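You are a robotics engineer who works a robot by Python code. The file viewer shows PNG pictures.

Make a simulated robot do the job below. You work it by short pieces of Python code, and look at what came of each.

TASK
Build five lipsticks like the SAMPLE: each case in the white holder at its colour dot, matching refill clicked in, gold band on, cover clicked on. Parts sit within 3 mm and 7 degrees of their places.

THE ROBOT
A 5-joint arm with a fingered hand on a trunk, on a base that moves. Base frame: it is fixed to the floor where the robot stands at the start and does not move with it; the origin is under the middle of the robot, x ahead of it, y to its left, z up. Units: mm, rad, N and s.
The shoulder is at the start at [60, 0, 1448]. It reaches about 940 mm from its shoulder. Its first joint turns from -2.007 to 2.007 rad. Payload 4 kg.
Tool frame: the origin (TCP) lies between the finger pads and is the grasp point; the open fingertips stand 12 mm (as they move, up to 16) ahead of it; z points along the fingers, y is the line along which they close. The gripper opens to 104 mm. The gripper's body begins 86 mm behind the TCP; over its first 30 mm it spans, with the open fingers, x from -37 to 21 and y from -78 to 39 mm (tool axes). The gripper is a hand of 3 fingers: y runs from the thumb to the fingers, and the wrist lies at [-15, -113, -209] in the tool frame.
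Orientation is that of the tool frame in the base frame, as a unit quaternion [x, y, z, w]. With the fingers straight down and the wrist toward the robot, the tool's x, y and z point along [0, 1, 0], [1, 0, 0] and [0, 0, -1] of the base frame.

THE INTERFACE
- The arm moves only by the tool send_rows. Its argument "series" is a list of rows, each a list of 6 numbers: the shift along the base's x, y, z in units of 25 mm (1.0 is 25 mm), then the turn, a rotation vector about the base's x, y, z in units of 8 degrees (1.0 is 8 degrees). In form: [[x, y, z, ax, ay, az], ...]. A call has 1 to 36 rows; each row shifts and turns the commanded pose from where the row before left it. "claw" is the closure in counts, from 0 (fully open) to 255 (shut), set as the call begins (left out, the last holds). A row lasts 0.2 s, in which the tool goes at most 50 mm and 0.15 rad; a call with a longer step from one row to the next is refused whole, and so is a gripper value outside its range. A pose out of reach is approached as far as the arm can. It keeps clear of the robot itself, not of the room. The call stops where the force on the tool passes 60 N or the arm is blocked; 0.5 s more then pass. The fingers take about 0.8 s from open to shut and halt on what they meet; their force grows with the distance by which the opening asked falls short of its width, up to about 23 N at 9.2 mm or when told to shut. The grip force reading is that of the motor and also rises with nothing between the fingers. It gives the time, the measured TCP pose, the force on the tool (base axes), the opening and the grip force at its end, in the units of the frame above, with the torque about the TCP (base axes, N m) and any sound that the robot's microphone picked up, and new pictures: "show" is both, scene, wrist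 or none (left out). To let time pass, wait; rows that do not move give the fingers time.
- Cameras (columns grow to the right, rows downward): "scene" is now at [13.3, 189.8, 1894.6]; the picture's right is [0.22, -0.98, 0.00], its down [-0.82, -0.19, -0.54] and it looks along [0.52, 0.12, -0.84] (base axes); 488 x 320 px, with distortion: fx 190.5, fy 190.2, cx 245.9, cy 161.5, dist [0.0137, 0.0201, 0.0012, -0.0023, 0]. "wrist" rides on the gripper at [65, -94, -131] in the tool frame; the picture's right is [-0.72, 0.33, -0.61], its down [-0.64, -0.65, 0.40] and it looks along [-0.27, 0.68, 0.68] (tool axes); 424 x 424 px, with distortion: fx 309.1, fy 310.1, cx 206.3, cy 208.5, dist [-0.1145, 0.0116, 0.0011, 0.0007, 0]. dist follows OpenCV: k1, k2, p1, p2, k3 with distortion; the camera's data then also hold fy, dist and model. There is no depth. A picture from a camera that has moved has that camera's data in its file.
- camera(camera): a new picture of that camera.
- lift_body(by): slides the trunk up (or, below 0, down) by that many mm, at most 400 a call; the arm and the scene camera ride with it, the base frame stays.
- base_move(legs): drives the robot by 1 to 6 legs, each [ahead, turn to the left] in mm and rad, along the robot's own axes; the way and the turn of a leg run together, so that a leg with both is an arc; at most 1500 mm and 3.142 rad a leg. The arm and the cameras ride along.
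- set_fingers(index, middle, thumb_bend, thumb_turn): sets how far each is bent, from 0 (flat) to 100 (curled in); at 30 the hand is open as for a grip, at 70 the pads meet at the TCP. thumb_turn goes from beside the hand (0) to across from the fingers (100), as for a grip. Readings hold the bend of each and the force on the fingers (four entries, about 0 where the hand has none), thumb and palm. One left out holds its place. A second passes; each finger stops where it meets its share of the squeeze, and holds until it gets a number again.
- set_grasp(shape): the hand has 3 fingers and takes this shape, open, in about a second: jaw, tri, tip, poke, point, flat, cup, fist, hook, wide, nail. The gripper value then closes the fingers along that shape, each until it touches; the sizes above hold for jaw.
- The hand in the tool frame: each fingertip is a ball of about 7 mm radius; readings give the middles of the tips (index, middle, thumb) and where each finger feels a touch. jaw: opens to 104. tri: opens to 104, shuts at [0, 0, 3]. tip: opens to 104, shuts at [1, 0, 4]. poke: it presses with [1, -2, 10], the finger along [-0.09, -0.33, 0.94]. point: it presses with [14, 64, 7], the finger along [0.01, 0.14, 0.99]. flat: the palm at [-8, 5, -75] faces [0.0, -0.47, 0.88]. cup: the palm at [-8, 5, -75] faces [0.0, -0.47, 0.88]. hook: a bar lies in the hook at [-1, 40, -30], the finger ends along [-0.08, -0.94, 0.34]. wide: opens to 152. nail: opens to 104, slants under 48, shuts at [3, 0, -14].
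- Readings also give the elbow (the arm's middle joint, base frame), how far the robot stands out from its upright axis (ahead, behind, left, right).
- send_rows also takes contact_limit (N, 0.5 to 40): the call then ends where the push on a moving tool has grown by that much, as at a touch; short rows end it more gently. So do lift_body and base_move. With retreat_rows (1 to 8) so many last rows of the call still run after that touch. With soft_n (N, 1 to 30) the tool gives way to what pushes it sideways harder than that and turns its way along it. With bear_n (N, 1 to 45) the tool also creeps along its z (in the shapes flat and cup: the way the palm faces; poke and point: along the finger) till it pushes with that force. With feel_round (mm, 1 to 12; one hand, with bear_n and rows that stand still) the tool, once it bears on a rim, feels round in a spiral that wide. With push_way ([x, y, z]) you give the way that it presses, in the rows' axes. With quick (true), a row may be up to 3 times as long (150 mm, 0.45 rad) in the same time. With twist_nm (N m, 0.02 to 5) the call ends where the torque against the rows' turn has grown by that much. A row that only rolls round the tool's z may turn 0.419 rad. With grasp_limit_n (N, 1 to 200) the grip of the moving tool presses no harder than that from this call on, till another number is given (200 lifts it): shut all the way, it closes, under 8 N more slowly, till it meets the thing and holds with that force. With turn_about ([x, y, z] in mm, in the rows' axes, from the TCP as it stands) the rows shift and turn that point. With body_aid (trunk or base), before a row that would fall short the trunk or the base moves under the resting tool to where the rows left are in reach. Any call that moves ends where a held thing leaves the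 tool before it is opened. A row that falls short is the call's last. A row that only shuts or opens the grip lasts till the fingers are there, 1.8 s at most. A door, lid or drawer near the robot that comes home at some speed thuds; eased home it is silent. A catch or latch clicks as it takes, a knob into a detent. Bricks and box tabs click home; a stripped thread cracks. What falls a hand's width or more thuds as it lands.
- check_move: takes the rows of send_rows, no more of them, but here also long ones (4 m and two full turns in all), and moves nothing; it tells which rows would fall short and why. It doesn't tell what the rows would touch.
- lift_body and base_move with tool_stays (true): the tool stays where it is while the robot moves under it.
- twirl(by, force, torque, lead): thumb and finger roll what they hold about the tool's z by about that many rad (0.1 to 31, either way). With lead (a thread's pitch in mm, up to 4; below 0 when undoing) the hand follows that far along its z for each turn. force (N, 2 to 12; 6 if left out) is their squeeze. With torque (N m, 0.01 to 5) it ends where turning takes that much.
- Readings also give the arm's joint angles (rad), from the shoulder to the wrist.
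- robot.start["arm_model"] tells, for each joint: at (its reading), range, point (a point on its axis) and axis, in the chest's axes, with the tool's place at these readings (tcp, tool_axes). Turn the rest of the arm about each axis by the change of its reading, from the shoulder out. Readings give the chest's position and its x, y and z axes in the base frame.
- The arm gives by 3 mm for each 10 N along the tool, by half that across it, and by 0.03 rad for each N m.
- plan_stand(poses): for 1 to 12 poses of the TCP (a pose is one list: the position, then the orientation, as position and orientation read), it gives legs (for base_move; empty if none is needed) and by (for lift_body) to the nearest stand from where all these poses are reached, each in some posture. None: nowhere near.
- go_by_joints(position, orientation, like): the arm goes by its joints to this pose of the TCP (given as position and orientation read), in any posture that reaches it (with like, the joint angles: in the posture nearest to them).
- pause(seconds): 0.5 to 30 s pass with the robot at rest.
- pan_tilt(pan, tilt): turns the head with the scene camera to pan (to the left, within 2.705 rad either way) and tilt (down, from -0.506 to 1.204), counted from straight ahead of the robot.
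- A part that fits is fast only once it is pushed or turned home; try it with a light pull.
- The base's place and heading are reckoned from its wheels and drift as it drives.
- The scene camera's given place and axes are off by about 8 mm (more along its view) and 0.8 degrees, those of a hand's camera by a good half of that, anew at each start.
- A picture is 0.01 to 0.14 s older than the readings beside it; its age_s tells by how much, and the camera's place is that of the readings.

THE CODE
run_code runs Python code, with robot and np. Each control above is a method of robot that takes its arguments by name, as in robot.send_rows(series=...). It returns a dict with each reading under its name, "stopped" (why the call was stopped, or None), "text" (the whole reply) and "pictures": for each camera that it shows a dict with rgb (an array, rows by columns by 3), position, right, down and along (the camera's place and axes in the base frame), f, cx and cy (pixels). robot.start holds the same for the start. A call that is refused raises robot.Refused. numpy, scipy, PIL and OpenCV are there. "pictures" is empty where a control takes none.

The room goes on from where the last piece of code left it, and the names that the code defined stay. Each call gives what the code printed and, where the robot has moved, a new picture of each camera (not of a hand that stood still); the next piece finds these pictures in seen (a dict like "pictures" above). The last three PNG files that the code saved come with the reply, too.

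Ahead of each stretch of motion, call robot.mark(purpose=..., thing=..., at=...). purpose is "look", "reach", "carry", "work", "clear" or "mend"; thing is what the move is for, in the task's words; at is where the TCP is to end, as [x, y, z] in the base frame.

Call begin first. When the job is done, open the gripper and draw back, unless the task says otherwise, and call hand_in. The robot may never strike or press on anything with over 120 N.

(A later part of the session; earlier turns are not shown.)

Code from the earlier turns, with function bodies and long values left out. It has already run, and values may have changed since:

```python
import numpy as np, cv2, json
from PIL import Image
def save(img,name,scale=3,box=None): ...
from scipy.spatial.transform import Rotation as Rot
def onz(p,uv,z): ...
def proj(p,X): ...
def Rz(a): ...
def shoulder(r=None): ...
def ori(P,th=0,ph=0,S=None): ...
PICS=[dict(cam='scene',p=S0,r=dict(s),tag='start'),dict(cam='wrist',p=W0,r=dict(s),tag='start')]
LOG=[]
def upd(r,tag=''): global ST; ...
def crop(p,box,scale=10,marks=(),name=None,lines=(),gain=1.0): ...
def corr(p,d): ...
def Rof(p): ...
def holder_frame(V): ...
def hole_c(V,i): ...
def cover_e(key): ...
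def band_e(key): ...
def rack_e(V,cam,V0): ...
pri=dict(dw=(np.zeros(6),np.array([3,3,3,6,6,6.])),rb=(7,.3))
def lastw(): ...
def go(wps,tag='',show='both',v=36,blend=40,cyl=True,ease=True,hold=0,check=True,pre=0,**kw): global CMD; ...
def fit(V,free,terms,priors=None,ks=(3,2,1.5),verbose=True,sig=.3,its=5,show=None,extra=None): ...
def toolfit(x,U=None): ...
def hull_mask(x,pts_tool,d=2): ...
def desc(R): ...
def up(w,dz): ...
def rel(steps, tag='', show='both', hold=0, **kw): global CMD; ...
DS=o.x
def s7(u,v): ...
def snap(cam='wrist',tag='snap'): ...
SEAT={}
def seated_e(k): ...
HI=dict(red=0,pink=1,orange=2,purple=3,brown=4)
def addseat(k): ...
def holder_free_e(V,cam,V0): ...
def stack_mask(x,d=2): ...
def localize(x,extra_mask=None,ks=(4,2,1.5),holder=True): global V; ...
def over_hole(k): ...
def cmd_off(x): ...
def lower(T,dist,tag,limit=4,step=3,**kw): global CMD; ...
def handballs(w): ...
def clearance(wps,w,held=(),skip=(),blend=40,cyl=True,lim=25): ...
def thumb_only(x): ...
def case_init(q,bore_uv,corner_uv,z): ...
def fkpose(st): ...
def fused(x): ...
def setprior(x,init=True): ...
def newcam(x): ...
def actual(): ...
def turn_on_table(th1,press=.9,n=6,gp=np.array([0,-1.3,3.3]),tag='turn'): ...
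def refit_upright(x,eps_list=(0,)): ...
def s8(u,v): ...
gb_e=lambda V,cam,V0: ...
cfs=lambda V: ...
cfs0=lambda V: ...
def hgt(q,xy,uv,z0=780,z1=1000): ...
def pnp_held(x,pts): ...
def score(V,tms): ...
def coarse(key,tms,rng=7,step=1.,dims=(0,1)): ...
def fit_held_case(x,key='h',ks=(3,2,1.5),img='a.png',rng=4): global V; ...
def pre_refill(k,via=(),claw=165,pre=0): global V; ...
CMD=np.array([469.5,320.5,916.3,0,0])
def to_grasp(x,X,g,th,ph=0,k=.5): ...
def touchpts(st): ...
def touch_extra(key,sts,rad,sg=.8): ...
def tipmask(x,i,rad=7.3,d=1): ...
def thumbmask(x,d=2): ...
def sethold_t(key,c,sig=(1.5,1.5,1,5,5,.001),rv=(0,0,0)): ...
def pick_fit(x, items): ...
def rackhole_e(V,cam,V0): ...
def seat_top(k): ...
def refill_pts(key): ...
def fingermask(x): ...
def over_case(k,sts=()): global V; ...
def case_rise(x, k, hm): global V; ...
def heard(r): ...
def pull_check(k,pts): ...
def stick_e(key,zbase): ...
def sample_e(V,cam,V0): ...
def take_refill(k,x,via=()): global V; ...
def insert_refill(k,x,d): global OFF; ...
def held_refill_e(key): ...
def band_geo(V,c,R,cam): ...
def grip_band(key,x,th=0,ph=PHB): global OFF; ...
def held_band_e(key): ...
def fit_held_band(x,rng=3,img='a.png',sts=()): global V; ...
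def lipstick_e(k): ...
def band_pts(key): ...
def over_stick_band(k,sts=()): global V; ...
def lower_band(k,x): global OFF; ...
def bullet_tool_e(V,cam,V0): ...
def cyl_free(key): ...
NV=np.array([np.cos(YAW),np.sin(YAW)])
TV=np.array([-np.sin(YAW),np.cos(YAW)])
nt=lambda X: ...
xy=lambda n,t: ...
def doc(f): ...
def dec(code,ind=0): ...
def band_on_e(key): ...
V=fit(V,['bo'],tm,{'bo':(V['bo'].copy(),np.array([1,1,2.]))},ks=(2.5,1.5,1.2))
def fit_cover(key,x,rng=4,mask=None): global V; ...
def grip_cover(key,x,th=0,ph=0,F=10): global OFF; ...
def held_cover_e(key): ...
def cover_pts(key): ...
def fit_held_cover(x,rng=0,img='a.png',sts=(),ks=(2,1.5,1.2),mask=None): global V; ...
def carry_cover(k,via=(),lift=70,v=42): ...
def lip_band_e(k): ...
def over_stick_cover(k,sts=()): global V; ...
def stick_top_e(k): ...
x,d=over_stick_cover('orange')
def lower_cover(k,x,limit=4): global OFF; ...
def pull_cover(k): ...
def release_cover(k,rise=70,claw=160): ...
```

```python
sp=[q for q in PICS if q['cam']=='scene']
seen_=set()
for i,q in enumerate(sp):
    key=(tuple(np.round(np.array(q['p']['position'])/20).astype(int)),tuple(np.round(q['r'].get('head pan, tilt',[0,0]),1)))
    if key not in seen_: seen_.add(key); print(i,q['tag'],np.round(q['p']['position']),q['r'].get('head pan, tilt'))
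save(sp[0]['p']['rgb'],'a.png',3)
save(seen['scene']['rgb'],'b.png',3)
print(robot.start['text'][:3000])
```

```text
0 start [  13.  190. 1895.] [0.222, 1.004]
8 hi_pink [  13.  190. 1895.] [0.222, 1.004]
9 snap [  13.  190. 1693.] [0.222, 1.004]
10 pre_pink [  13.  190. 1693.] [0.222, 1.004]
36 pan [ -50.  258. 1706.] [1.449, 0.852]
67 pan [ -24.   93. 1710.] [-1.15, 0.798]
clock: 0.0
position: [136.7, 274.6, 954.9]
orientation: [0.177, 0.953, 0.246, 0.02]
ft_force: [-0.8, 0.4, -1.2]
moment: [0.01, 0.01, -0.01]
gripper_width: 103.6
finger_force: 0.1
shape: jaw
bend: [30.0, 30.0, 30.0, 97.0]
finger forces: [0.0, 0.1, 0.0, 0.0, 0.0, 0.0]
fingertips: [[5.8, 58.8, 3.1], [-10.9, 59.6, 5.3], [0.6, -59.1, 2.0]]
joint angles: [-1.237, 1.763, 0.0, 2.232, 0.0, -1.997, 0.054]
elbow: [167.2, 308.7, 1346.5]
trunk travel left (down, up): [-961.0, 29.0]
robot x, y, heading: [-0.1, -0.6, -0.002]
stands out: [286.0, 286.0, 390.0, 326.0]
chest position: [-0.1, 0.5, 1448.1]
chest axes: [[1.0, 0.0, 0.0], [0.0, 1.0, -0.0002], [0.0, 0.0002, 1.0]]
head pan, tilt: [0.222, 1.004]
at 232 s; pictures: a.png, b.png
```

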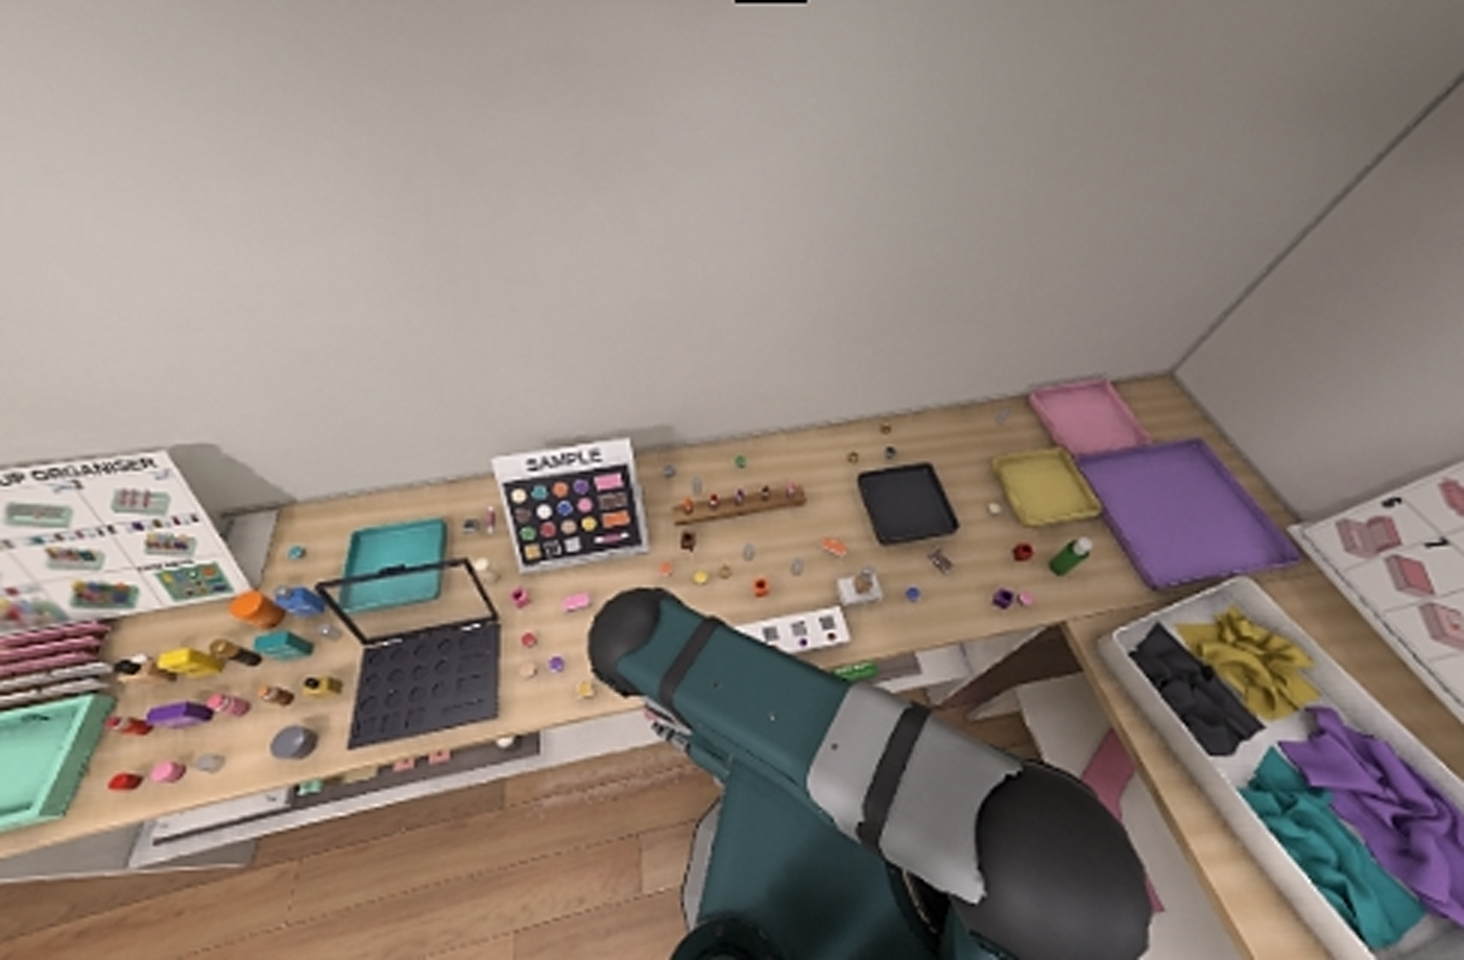

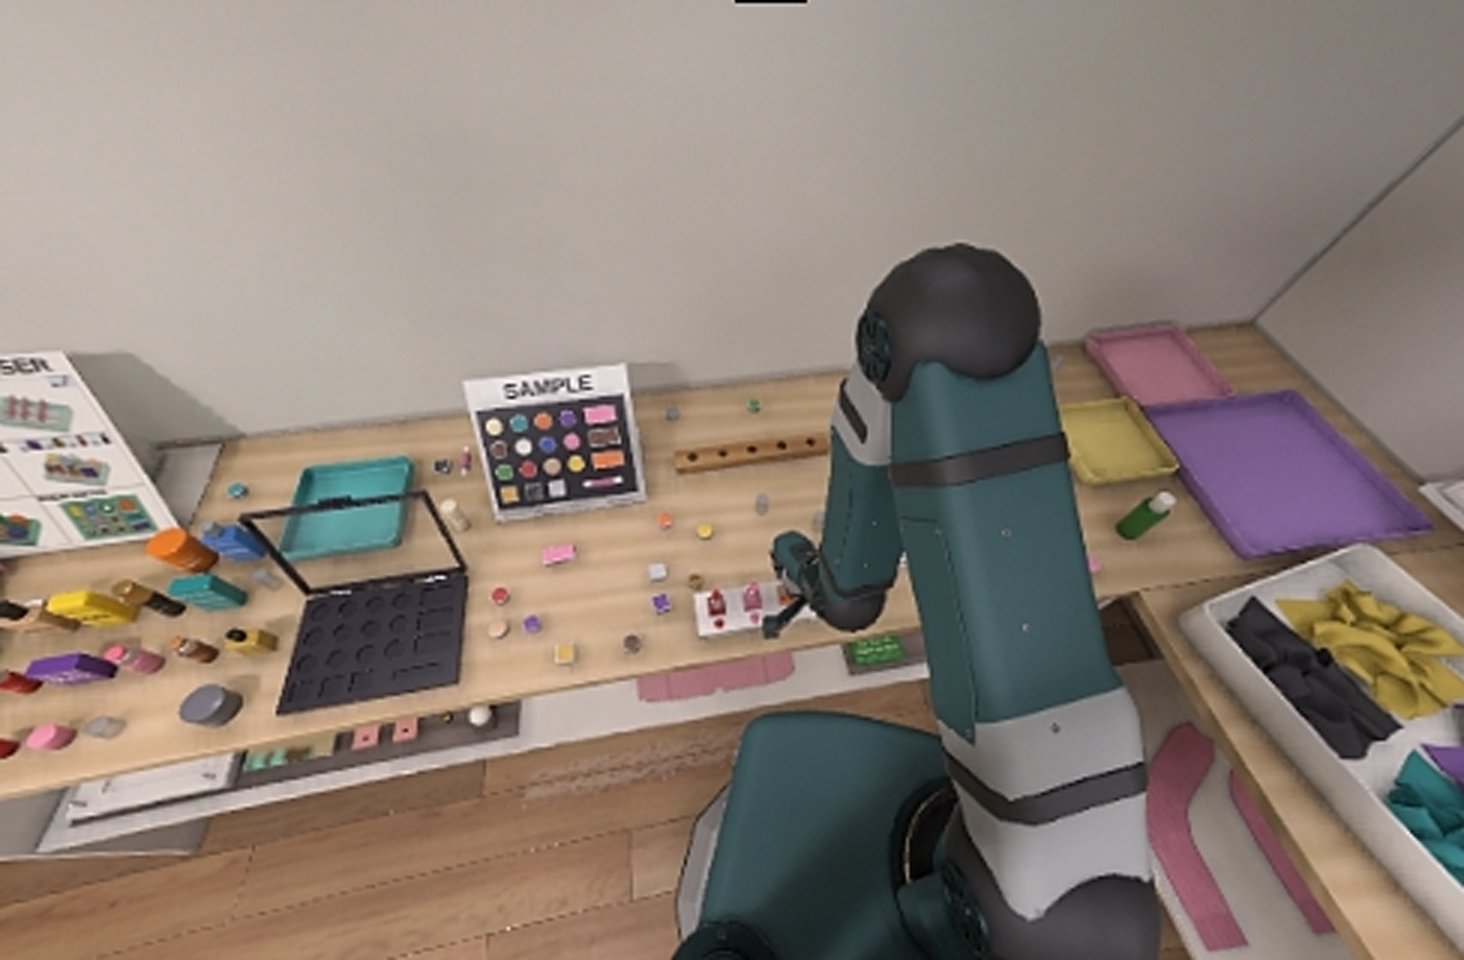

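```python
p0=corr(sp[0]['p'],DS); p1=corr(seen['scene'],DS)
U=lambda u,v: np.array([(u+.5)/3-.5,(v+.5)/3-.5])
for z in (100,150,200,250,300,350,400):
    a=onz(p1,U(748,720),z); w=onz(p1,U(678,880),z); w0=onz(p0,U(683,880),z)
    s0=[nt(onz(p0,U(*u),z)) for u in ((135,865),(640,745))]
    s1=[nt(onz(p1,U(*u),z)) for u in ((42,850),(640,728),(900,680))]
    print(z,'corner',np.round(a[:2]),'wheel',np.round(w[:2]),np.round(w0[:2]),'shelf0',np.round(s0).tolist(),'shelf1',np.round(s1).tolist())
save(sp[36]['p']['rgb'],'a.png',3); save(sp[67]['p']['rgb'],'b.png',3)
```

```text
100 corner [321. 218.] wheel [-45. 289.] [-51. 288.] shelf0 [[404.0, 1589.0], [405.0, 361.0]] shelf1 [[411.0, 1627.0], [410.0, 345.0], [414.0, -357.0]]
150 corner [311. 217.] wheel [-43. 285.] [-49. 285.] shelf0 [[395.0, 1549.0], [396.0, 355.0]] shelf1 [[401.0, 1581.0], [400.0, 339.0], [404.0, -341.0]]
200 corner [302. 216.] wheel [-41. 282.] [-47. 282.] shelf0 [[387.0, 1509.0], [388.0, 350.0]] shelf1 [[391.0, 1534.0], [390.0, 333.0], [394.0, -324.0]]
250 corner [292. 215.] wheel [-39. 279.] [-45. 279.] shelf0 [[378.0, 1469.0], [379.0, 344.0]] shelf1 [[381.0, 1488.0], [380.0, 327.0], [384.0, -308.0]]
300 corner [283. 214.] wheel [-37. 276.] [-43. 276.] shelf0 [[369.0, 1429.0], [370.0, 338.0]] shelf1 [[371.0, 1442.0], [370.0, 321.0], [374.0, -291.0]]
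350 corner [273. 213.] wheel [-35. 272.] [-41. 273.] shelf0 [[360.0, 1389.0], [361.0, 333.0]] shelf1 [[361.0, 1395.0], [360.0, 316.0], [363.0, -275.0]]
400 corner [264. 212.] wheel [-33. 269.] [-39. 270.] shelf0 [[352.0, 1349.0], [353.0, 327.0]] shelf1 [[351.0, 1349.0], [350.0, 310.0], [353.0, -259.0]]
at 232 s; pictures: a.png, b.png
```

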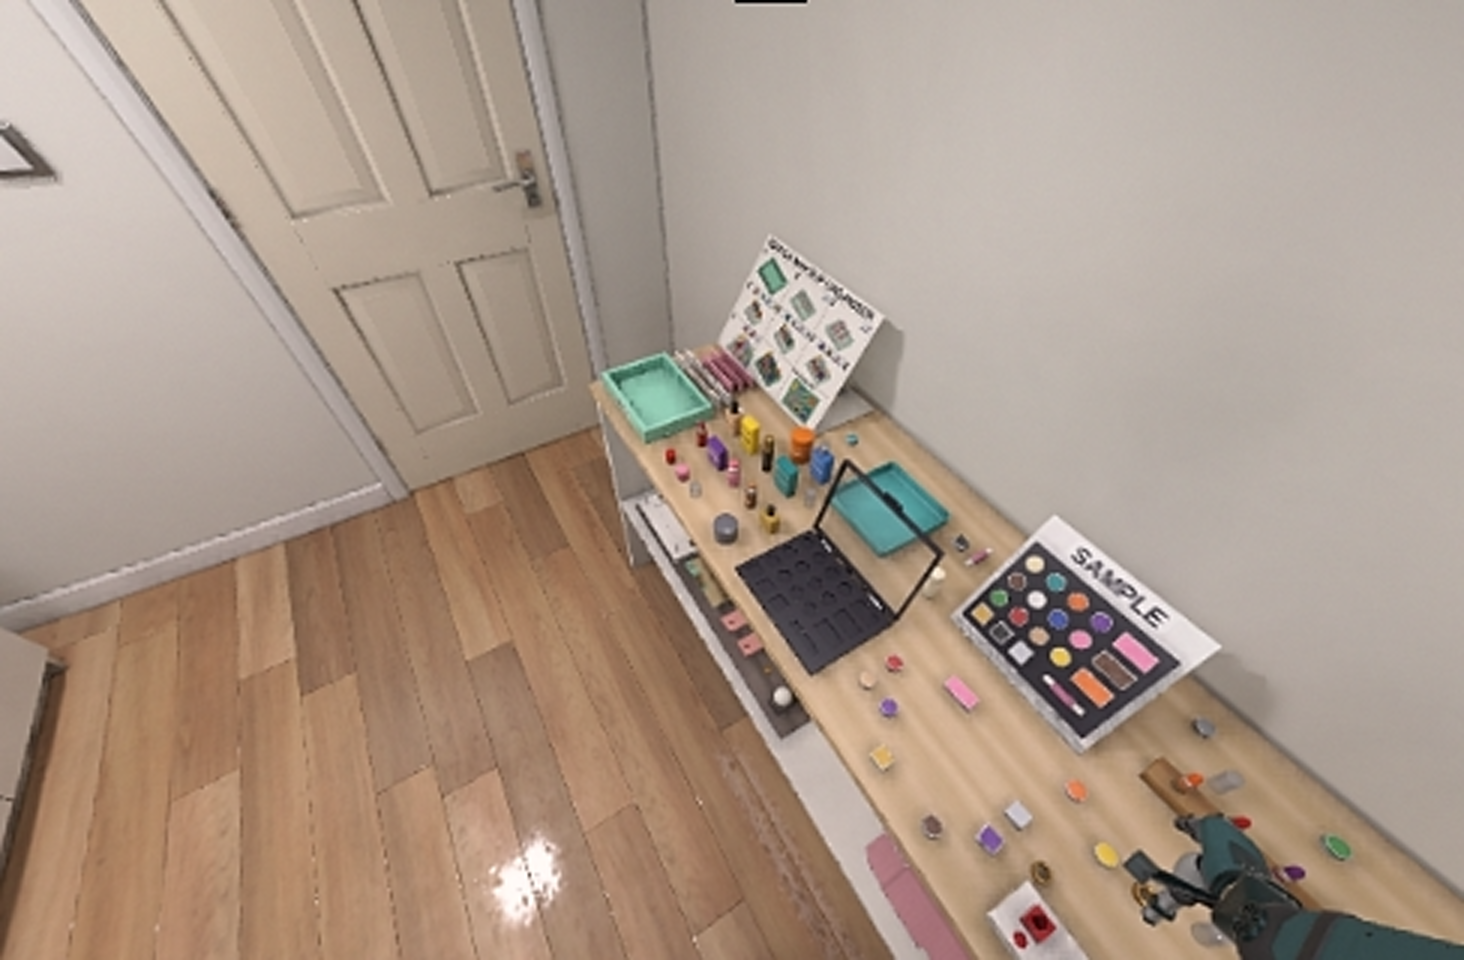

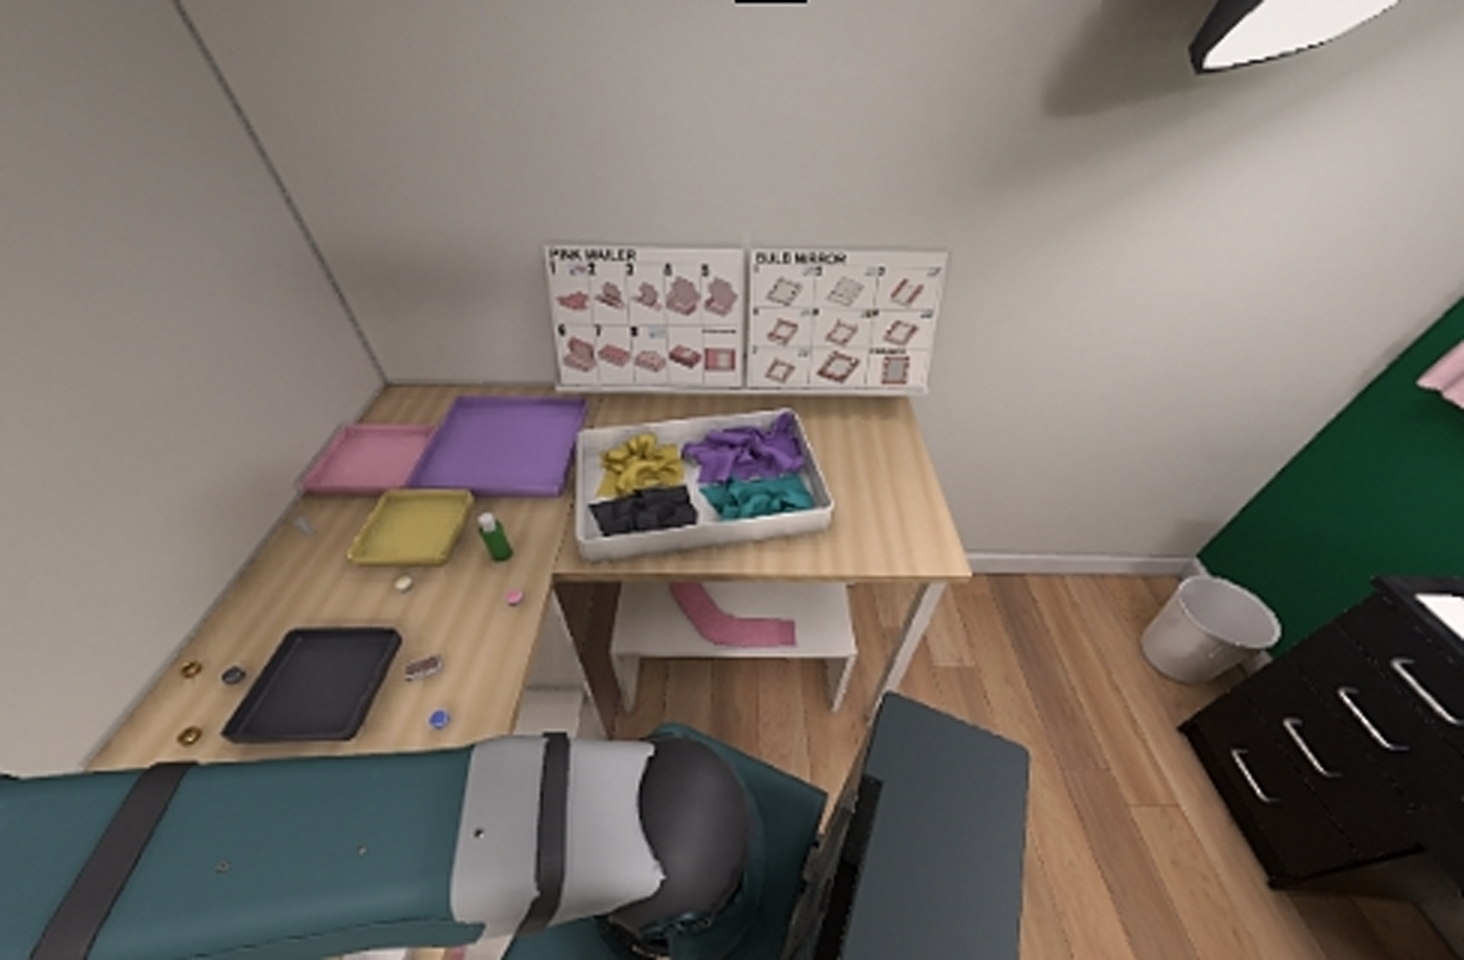

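```python
def chk(wps):
    rows=[];c=CMD.copy()
    for w in wps:
        w=np.r_[w,np.zeros(5-len(w))]
        rows.append([float(z) for z in np.r_[(w[:3]-c[:3])/25,Rot.from_matrix(ori(w[:3],*w[3:])@ori(c[:3],*c[3:]).T).as_rotvec()/np.radians(8)]]); c=w
    return robot.check_move(series=rows)['text'].split('\n')[0]
S=shoulder(); print(S)
def pol(r,az,z,th=0,ph=0): return np.r_[S[0]+r*np.cos(np.radians(az)),S[1]+r*np.sin(np.radians(az)),z,th,ph]
for az in (90,100,105,110,114):
    print(az,chk([pol(500,31,930),pol(550,50,930),pol(600,70,930),pol(650,85,930),pol(660,az,930),pol(660,az,833)]))
for r,z in ((400,960),(420,965),(450,980),(450,1000),(500,1020),(550,1040)):
    print(r,z,chk([pol(400,31,930),pol(r,31,z)]))
pl=corr(sp[36]['p'],DS); pr_=corr(sp[67]['p'],DS)
print('white cabinet',nt(onz(pl,U(62,668),0)),nt(onz(pl,U(0,880),0)),'door',nt(onz(pl,U(410,497),0)))
print('black',nt(onz(pr_,U(1182,728),0)),nt(onz(pr_,U(1272,885),0)))
for z in (200,300,350): print(z,'side shelf',nt(onz(pr_,U(612,655),z)),nt(onz(pr_,U(857,655),z)))
print('legs',nt(onz(pr_,U(620,712),0)),nt(onz(pr_,U(838,712),0)),nt(onz(pr_,U(610,735),0)),nt(onz(pr_,U(556,580),800)),nt(onz(pr_,U(970,573),800)))
```

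```text
[  58.8   -0.5 1246.5]
90 every row is in reach
100 every row is in reach
105 every row is in reach
110 every row is in reach
114 would fall short: row 5, 6 (row 5: joint 1 at its end (1 is at the shoulder); short by 7.0 mm and 0.017 rad; no clear posture reaches the last pose from here; with body_aid the robot looks for a place from which the rows are in reach)
400 960 every row is in reach
420 965 every row is in reach
450 980 every row is in reach
450 1000 every row is in reach
500 1020 every row is in reach
550 1040 every row is in reach
white cabinet [-1197.  1922.] [-1218.  1354.] door [-249. 2120.]
black [-1319.  -606.] [-1316.  -241.]
200 side shelf [ 348. -713.] [-350. -716.]
300 side shelf [ 325. -659.] [-326. -663.]
350 side shelf [ 314. -633.] [-314. -636.]
legs [ 340. -635.] [-313. -637.] [ 359. -568.] [ 341. -546.] [-451. -569.]
at 232 s; pictures: scene, wrist
```

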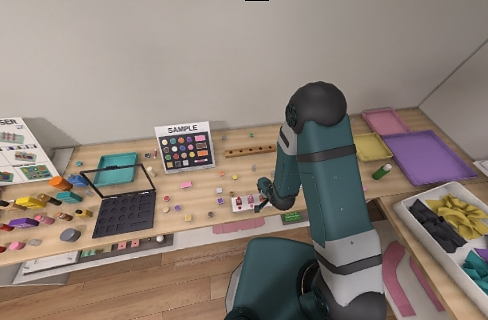

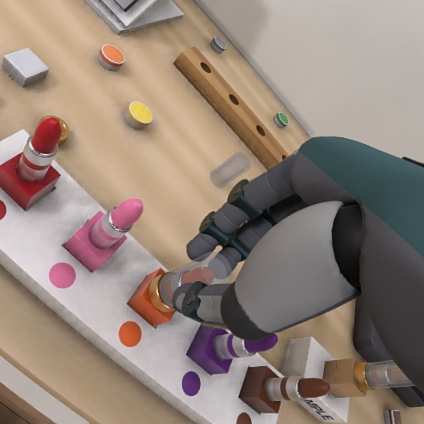

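```python
w1=up(CMD,45); w2=pol(405,31.5,962)
clearance([w1,w2],38,skip=('seat_orange',),blend=20)
robot.mark(purpose='clear',thing='finished orange lipstick',at=w2[:3].round(1).tolist())
go([w1,w2],'rel_orange',pre=1,claw=160,v=34,blend=20)
xo=newcam(lastw()); save(xo['p']['rgb'],'a.png',2)
```

```text
clearance {'stick_orange': 6.8}
t 234.5 P [404.6, 211.4, 960.9] th,ph [ 0.1 -0.1] yaw 29.3 F [0.3, 0.1, -0.5] M [-0.01, 0.01, -0.01] w 37.7 gf 0.0 stop None
   cam-derived [404.2 211.7 961.    0.1  -0.1] minus cmd [ 0.1  0.6 -1.   0.1 -0.1]
at 234 s; pictures: scene, wrist, a.png
```

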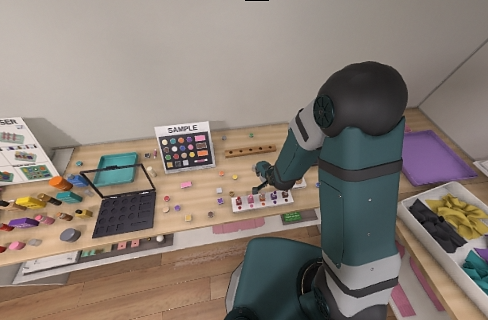

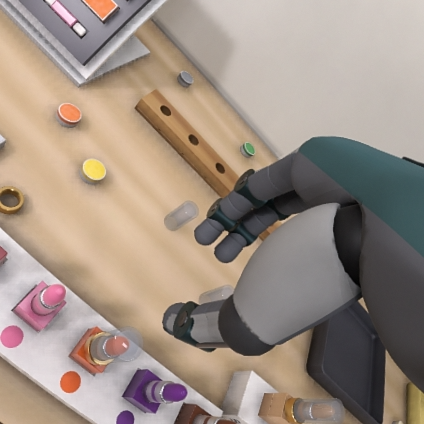

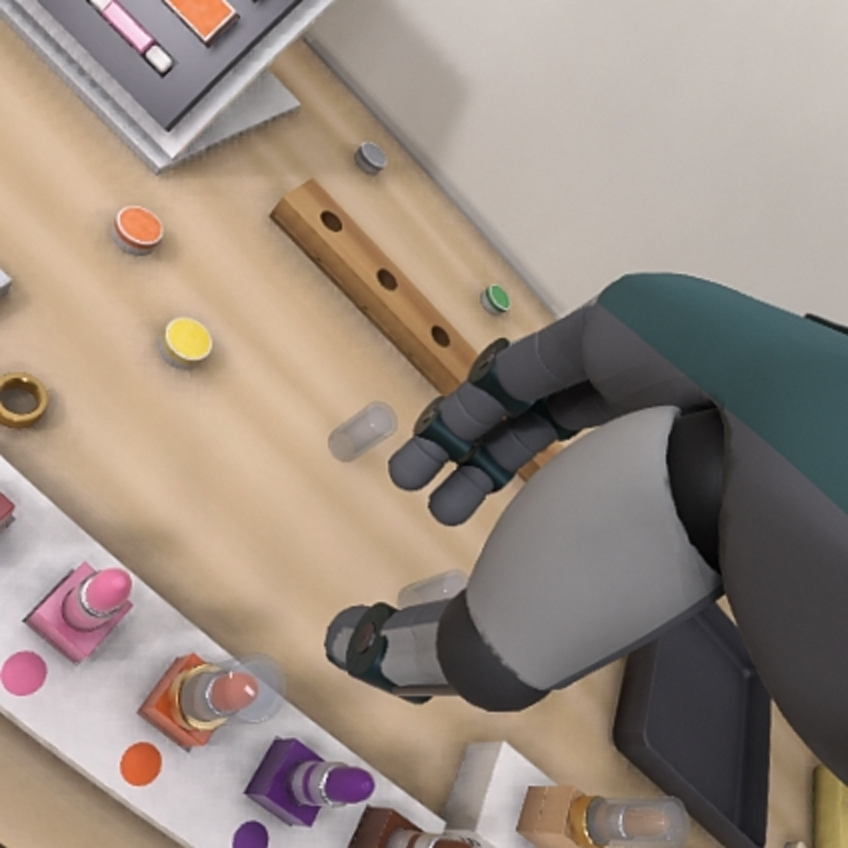

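```python
robot.mark(purpose='reach',thing='gold band behind the holder',at=[374,341,813])
r=upd(robot.base_move(legs=[[-100,-1.148],[-640,0]]),'drive_left')
print(r['text'])
r=upd(robot.pan_tilt(pan=1.571,tilt=1.05),'pan_left')
save(r['pictures']['scene']['rgb'],'a.png',3)
print(nt(np.array(r['robot x, y, heading'])), nt(shoulder()))
```

```text
clock: 240.9
position: [7.1, 358.4, 960.2]
orientation: [0.88, 0.475, 0.001, -0.001]
ft_force: [0.1, -0.2, 0.5]
moment: [-0.01, 0.05, 0.01]
gripper_width: 37.7
finger_force: 0.1
shape: jaw
bend: [55.0, 55.0, 56.0, 100.0]
finger forces: [0.0, 0.0, 0.0, 0.1, 0.1, 0.1]
fingertips: [[6.2, 26.9, 3.8], [-11.2, 26.7, 4.6], [-0.3, -27.2, 2.9]]
joint angles: [-0.513, 0.548, 0.0, 2.466, 0.0, -0.518, 0.002]
elbow: [-167.4, 453.3, 1516.9]
trunk travel left (down, up): [-759.0, 231.0]
robot x, y, heading: [-368.6, 622.6, -1.1]
stands out: [470.0, 286.0, 326.0, 326.0]
chest position: [-368.3, 619.8, 1246.7]
chest axes: [[0.4591, -0.8884, -0.0006], [0.8884, 0.4591, -0.0001], [0.0004, -0.0004, 1.0]]
head pan, tilt: [0.25, 1.0]
[-81. 719.] [-79. 657.]
at 243 s; pictures: scene, wrist, a.png
```

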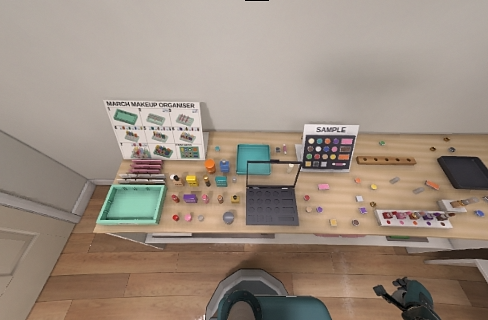

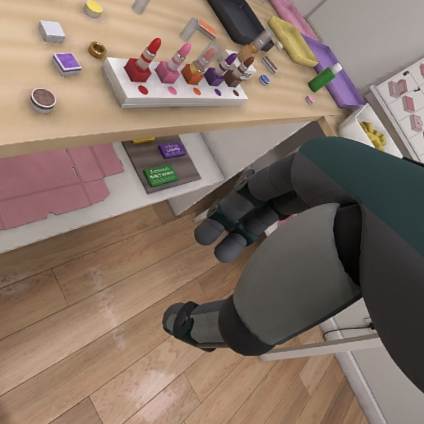

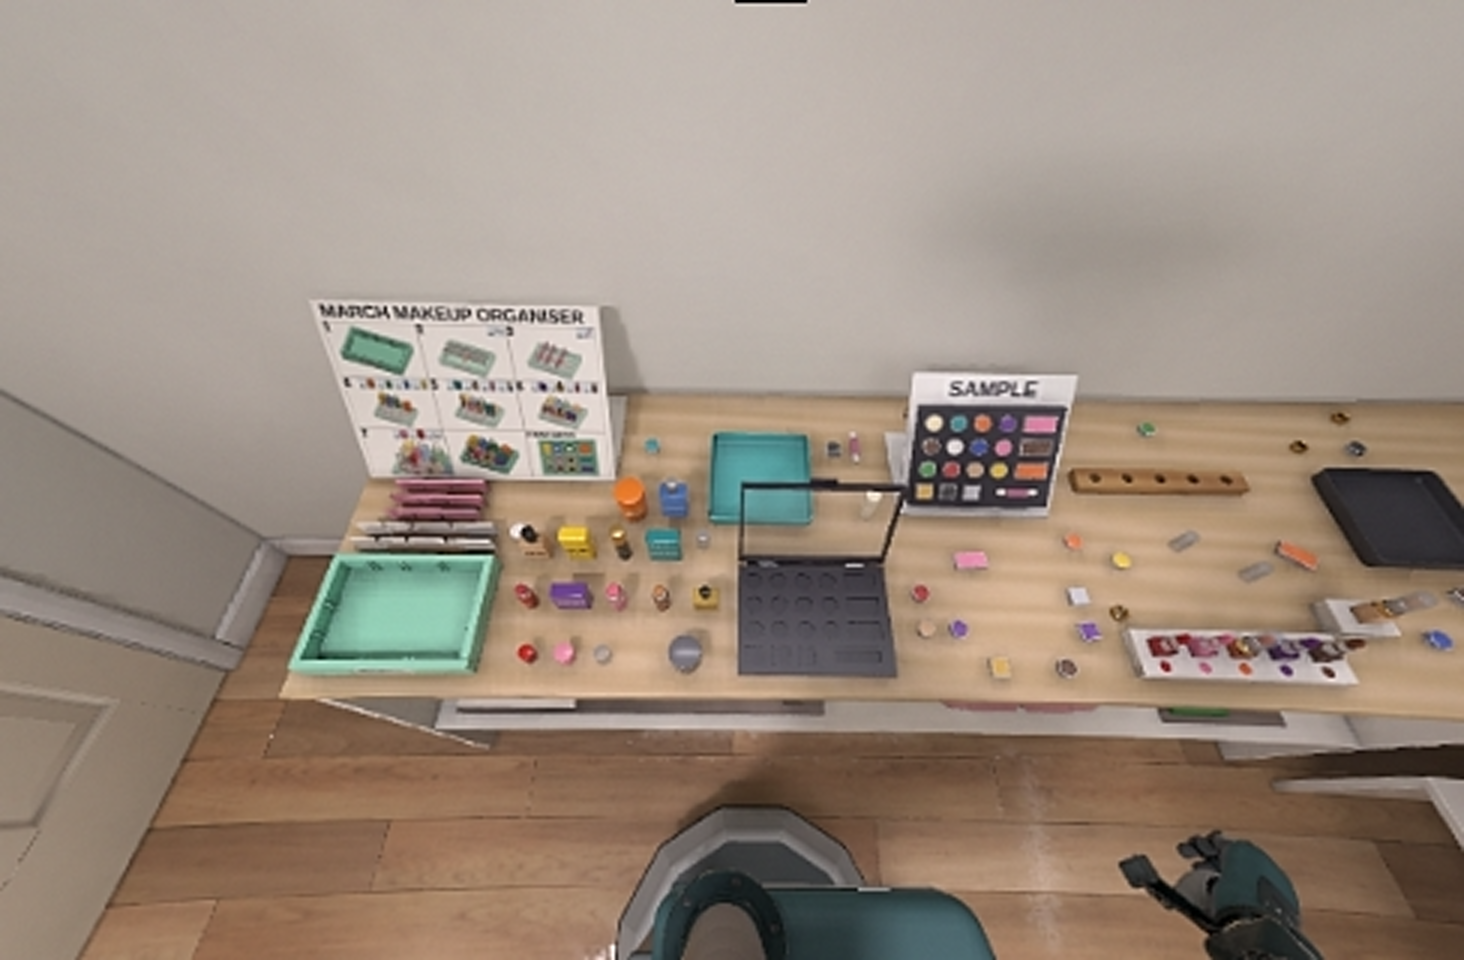

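```python
sL=PICS[-1] if PICS[-1]['cam']=='scene' else [q for q in PICS if q['cam']=='scene'][-1]
p=sL['p']
ims=[snap('scene')['p']['rgb'].astype(float) for _ in range(4)]
avg=np.mean(ims,0).astype(np.uint8)
crop(avg,(265,115,335,180),16,name='a.png')
crop(avg,(190,125,300,230),10,name='b.png')
q=corr(p,DS); print(q['position'],nt(q['position']))
print(nt(onz(q,U(905,412),805)))
```

```text
[-170.55315628  781.78241865 1679.69639026] [165. 783.]
[856. 493.]
at 243 s; pictures: a.png, b.png
```

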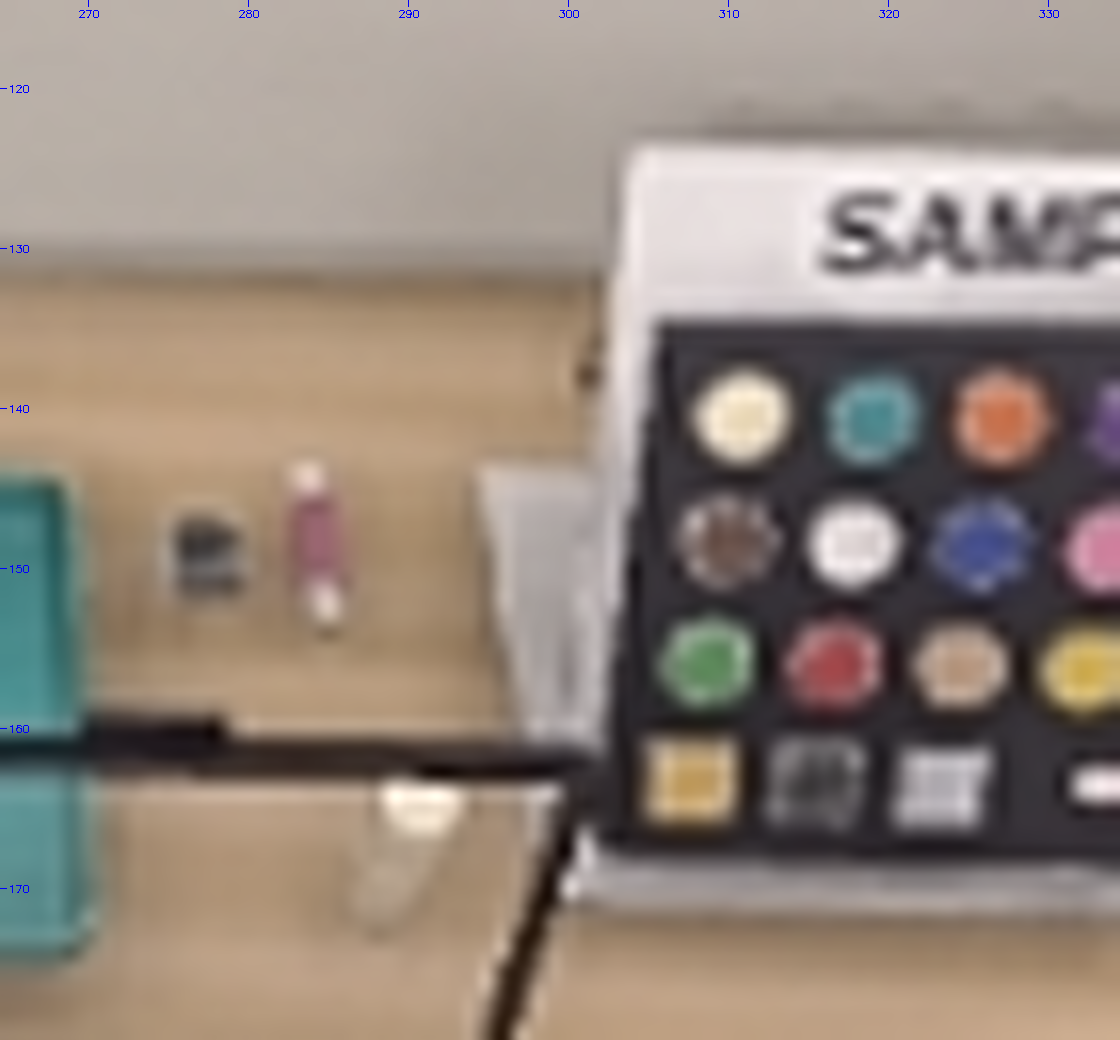

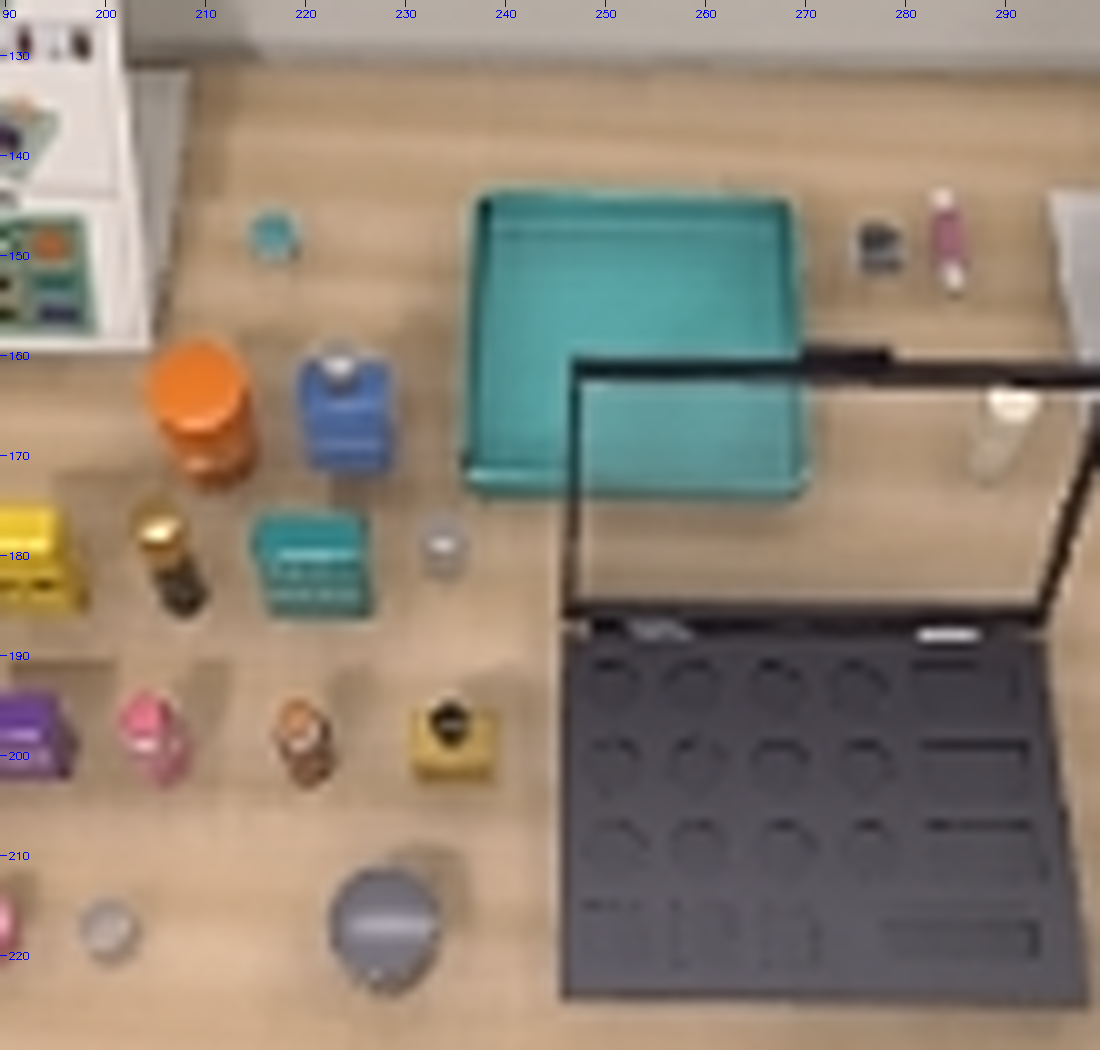

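```python
dec(nt);dec(xy); print(NV,TV)
xw=newcam(snap('wrist'))
def camW(cf):
    # camera (odometry frame) expressed in the model's frame: model = inverse of W applied to odometry
    def f(V):
        q=cf(V); dx,dy,a=V['W']; R=Rz(-np.radians(a)); C=np.r_[V['H'][:2],0]
        P=R@(np.array(q['position'])-C-[dx,dy,0])+C; Rn=R@Rof(q)
        q=dict(q); q.update(position=P,right=Rn[:,0],down=Rn[:,1],along=Rn[:,2],_R=Rn); return q
    return f
V['W']=np.zeros(3)
V['ds']=np.array(DS,float)
sA=dict(p); sA['rgb']=avg; sA.pop('_f',None); sA.pop('_g',None)
scf=camW(lambda V: corr(sA,V['ds']))
tmS=[('sH',sA,scf,holder_free_e,None),('srack',sA,scf,rack_e,None)]
tmW=[('wH',xw['p'],camW(xw['cf']),holder_free_e,xw['m'])]+[('w'+k,xw['p'],camW(xw['cf']),band_e('band0'),xw['m']) for k in ['b0']]
def ov(tms,p,box,scale,name):
    M=[]
    for nm,pp,cf,ef,m in tms:
        q=cf(V); X,T=ef(V,q['position'],dict(V)); M+=list(proj(q,X))
    crop(p,box,scale,marks=M,name=name)
ov(tmS,sA,(340,140,488,240),8,'a.png'); ov(tmW,xw['p'],(60,0,300,140),5,'b.png')
```

```text
def <lambda> ('X',) : return np.array([(np.array(X[:2])@NV),(np.array(X[:2])@TV)]).round(0)
def <lambda> ('n', 't') : return ((NV*n)+(TV*t))
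[0.91203927 0.41010288] [-0.41010288  0.91203927]
at 243 s; pictures: a.png, b.png
```

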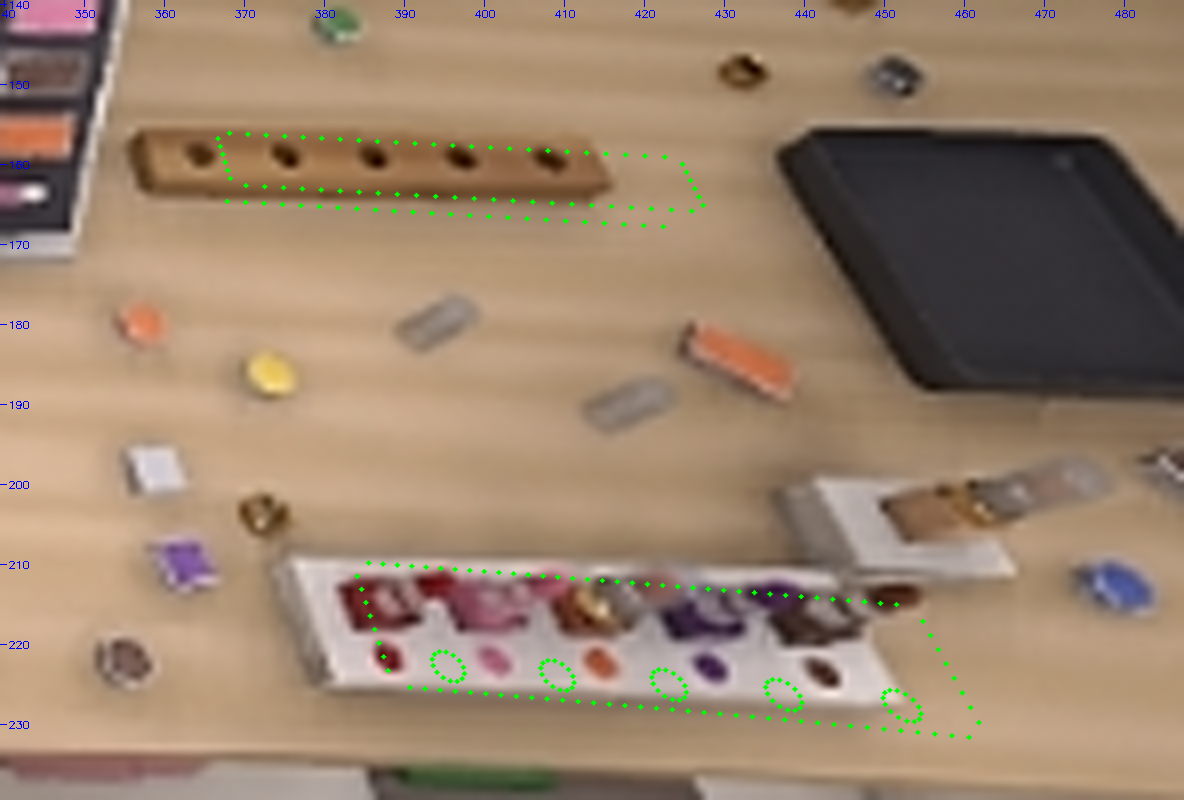

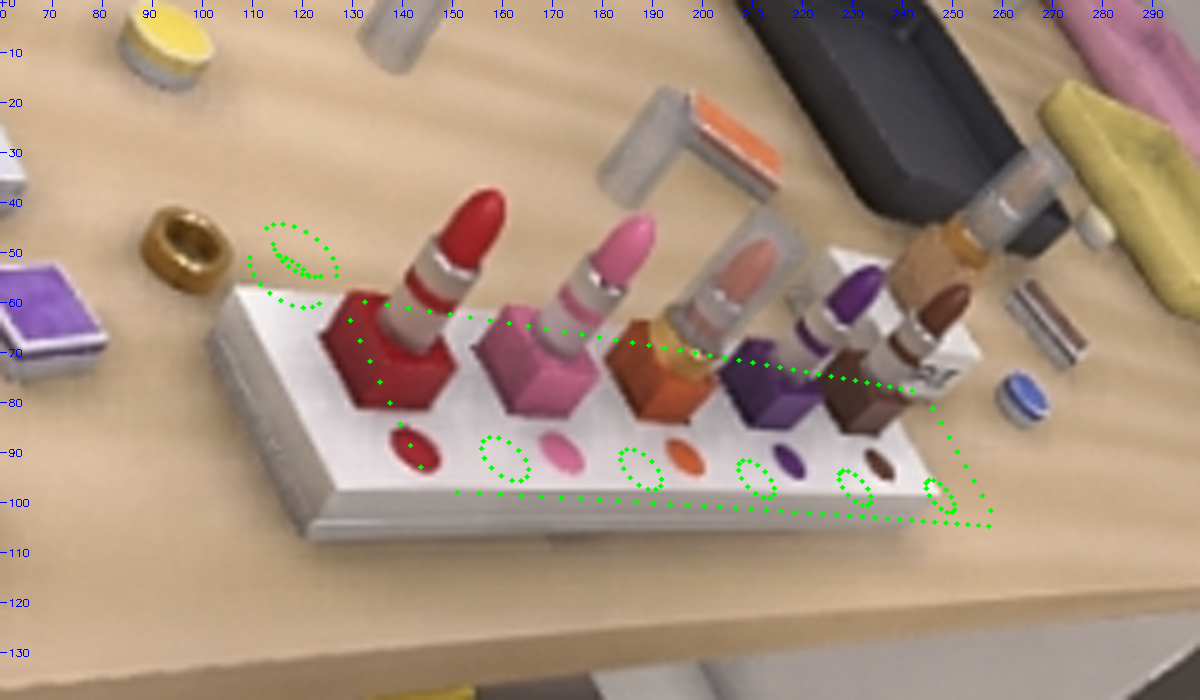

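```python
def dots():
    c,R=holder_frame(V); return {k:hole_c(V,i)-R[:,0]*V['Hs'][2] for k,i in HI.items()}
def initW(q,obs):
    # obs: list of (model point, pixel)
    A=np.array([o[0][:2] for o in obs]); B=np.array([onz(q,np.array(o[1],float),o[0][2])[:2] for o in obs])
    a=A-A.mean(0); b=B-B.mean(0); ang=np.arctan2((a[:,0]*b[:,1]-a[:,1]*b[:,0]).sum(),(a*b).sum())
    C=V['H'][:2]; R=Rz(ang)[:2,:2]; d=B.mean(0)-(R@(A.mean(0)-C)+C)
    return np.r_[d,np.degrees(ang)]
D_=dots()
V['W']=initW(xw['cf'](V),[(D_['red'],(142.5,89)),(D_['pink'],(171.5,89.7)),(D_['orange'],(196.3,90.7)),(D_['purple'],(217,91.5)),(D_['brown'],(235,92))]); print(V['W'])
pr=dict(pri); pr['ds']=(np.array(DS,float),np.array([3,3,3,3,3,3.]))
tmW=[('wH',xw['p'],camW(xw['cf']),holder_free_e,xw['m']),('wb0',xw['p'],camW(xw['cf']),band_e('band0'),xw['m']),('wc2',xw['p'],camW(xw['cf']),cover_e('cov2'),xw['m'])]
V=fit(V,['W',xw['ek']],tmW,pr,ks=(3,2,1.5))
V=fit(V,['W',xw['ek'],'ds'],tmW+tmS,pr,ks=(2,1.5,1.2))
ov(tmS,sA,(340,140,488,240),8,'a.png'); ov(tmW,xw['p'],(60,0,300,140),5,'b.png')
```

```text
[-6.81296112 33.28296935  2.95541732]
W [-8.59 33.12  2.79] +- [0.7  0.76 0.08]
e77 [ 1.2  -0.35  0.52  0.11 -1.36 -0.52] +- [0.49 0.53 0.48 0.91 0.74 0.99]
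wH:146/0.15 wb0:32/0.15 wc2:31/0.17
W [-8.36 33.29  2.84] +- [0.69 0.74 0.07]
e77 [ 1.23 -0.32  0.56  0.67 -1.5  -1.06] +- [0.49 0.52 0.48 0.87 0.73 0.94]
ds [ 6.76  1.62 14.39  7.23 10.72 -6.3 ] +- [1.42 1.86 1.49 1.42 1.48 1.44]
wH:140/0.15 wb0:31/0.15 wc2:31/0.17 sH:156/0.24 srack:78/0.13
at 243 s; pictures: a.png, b.png
```

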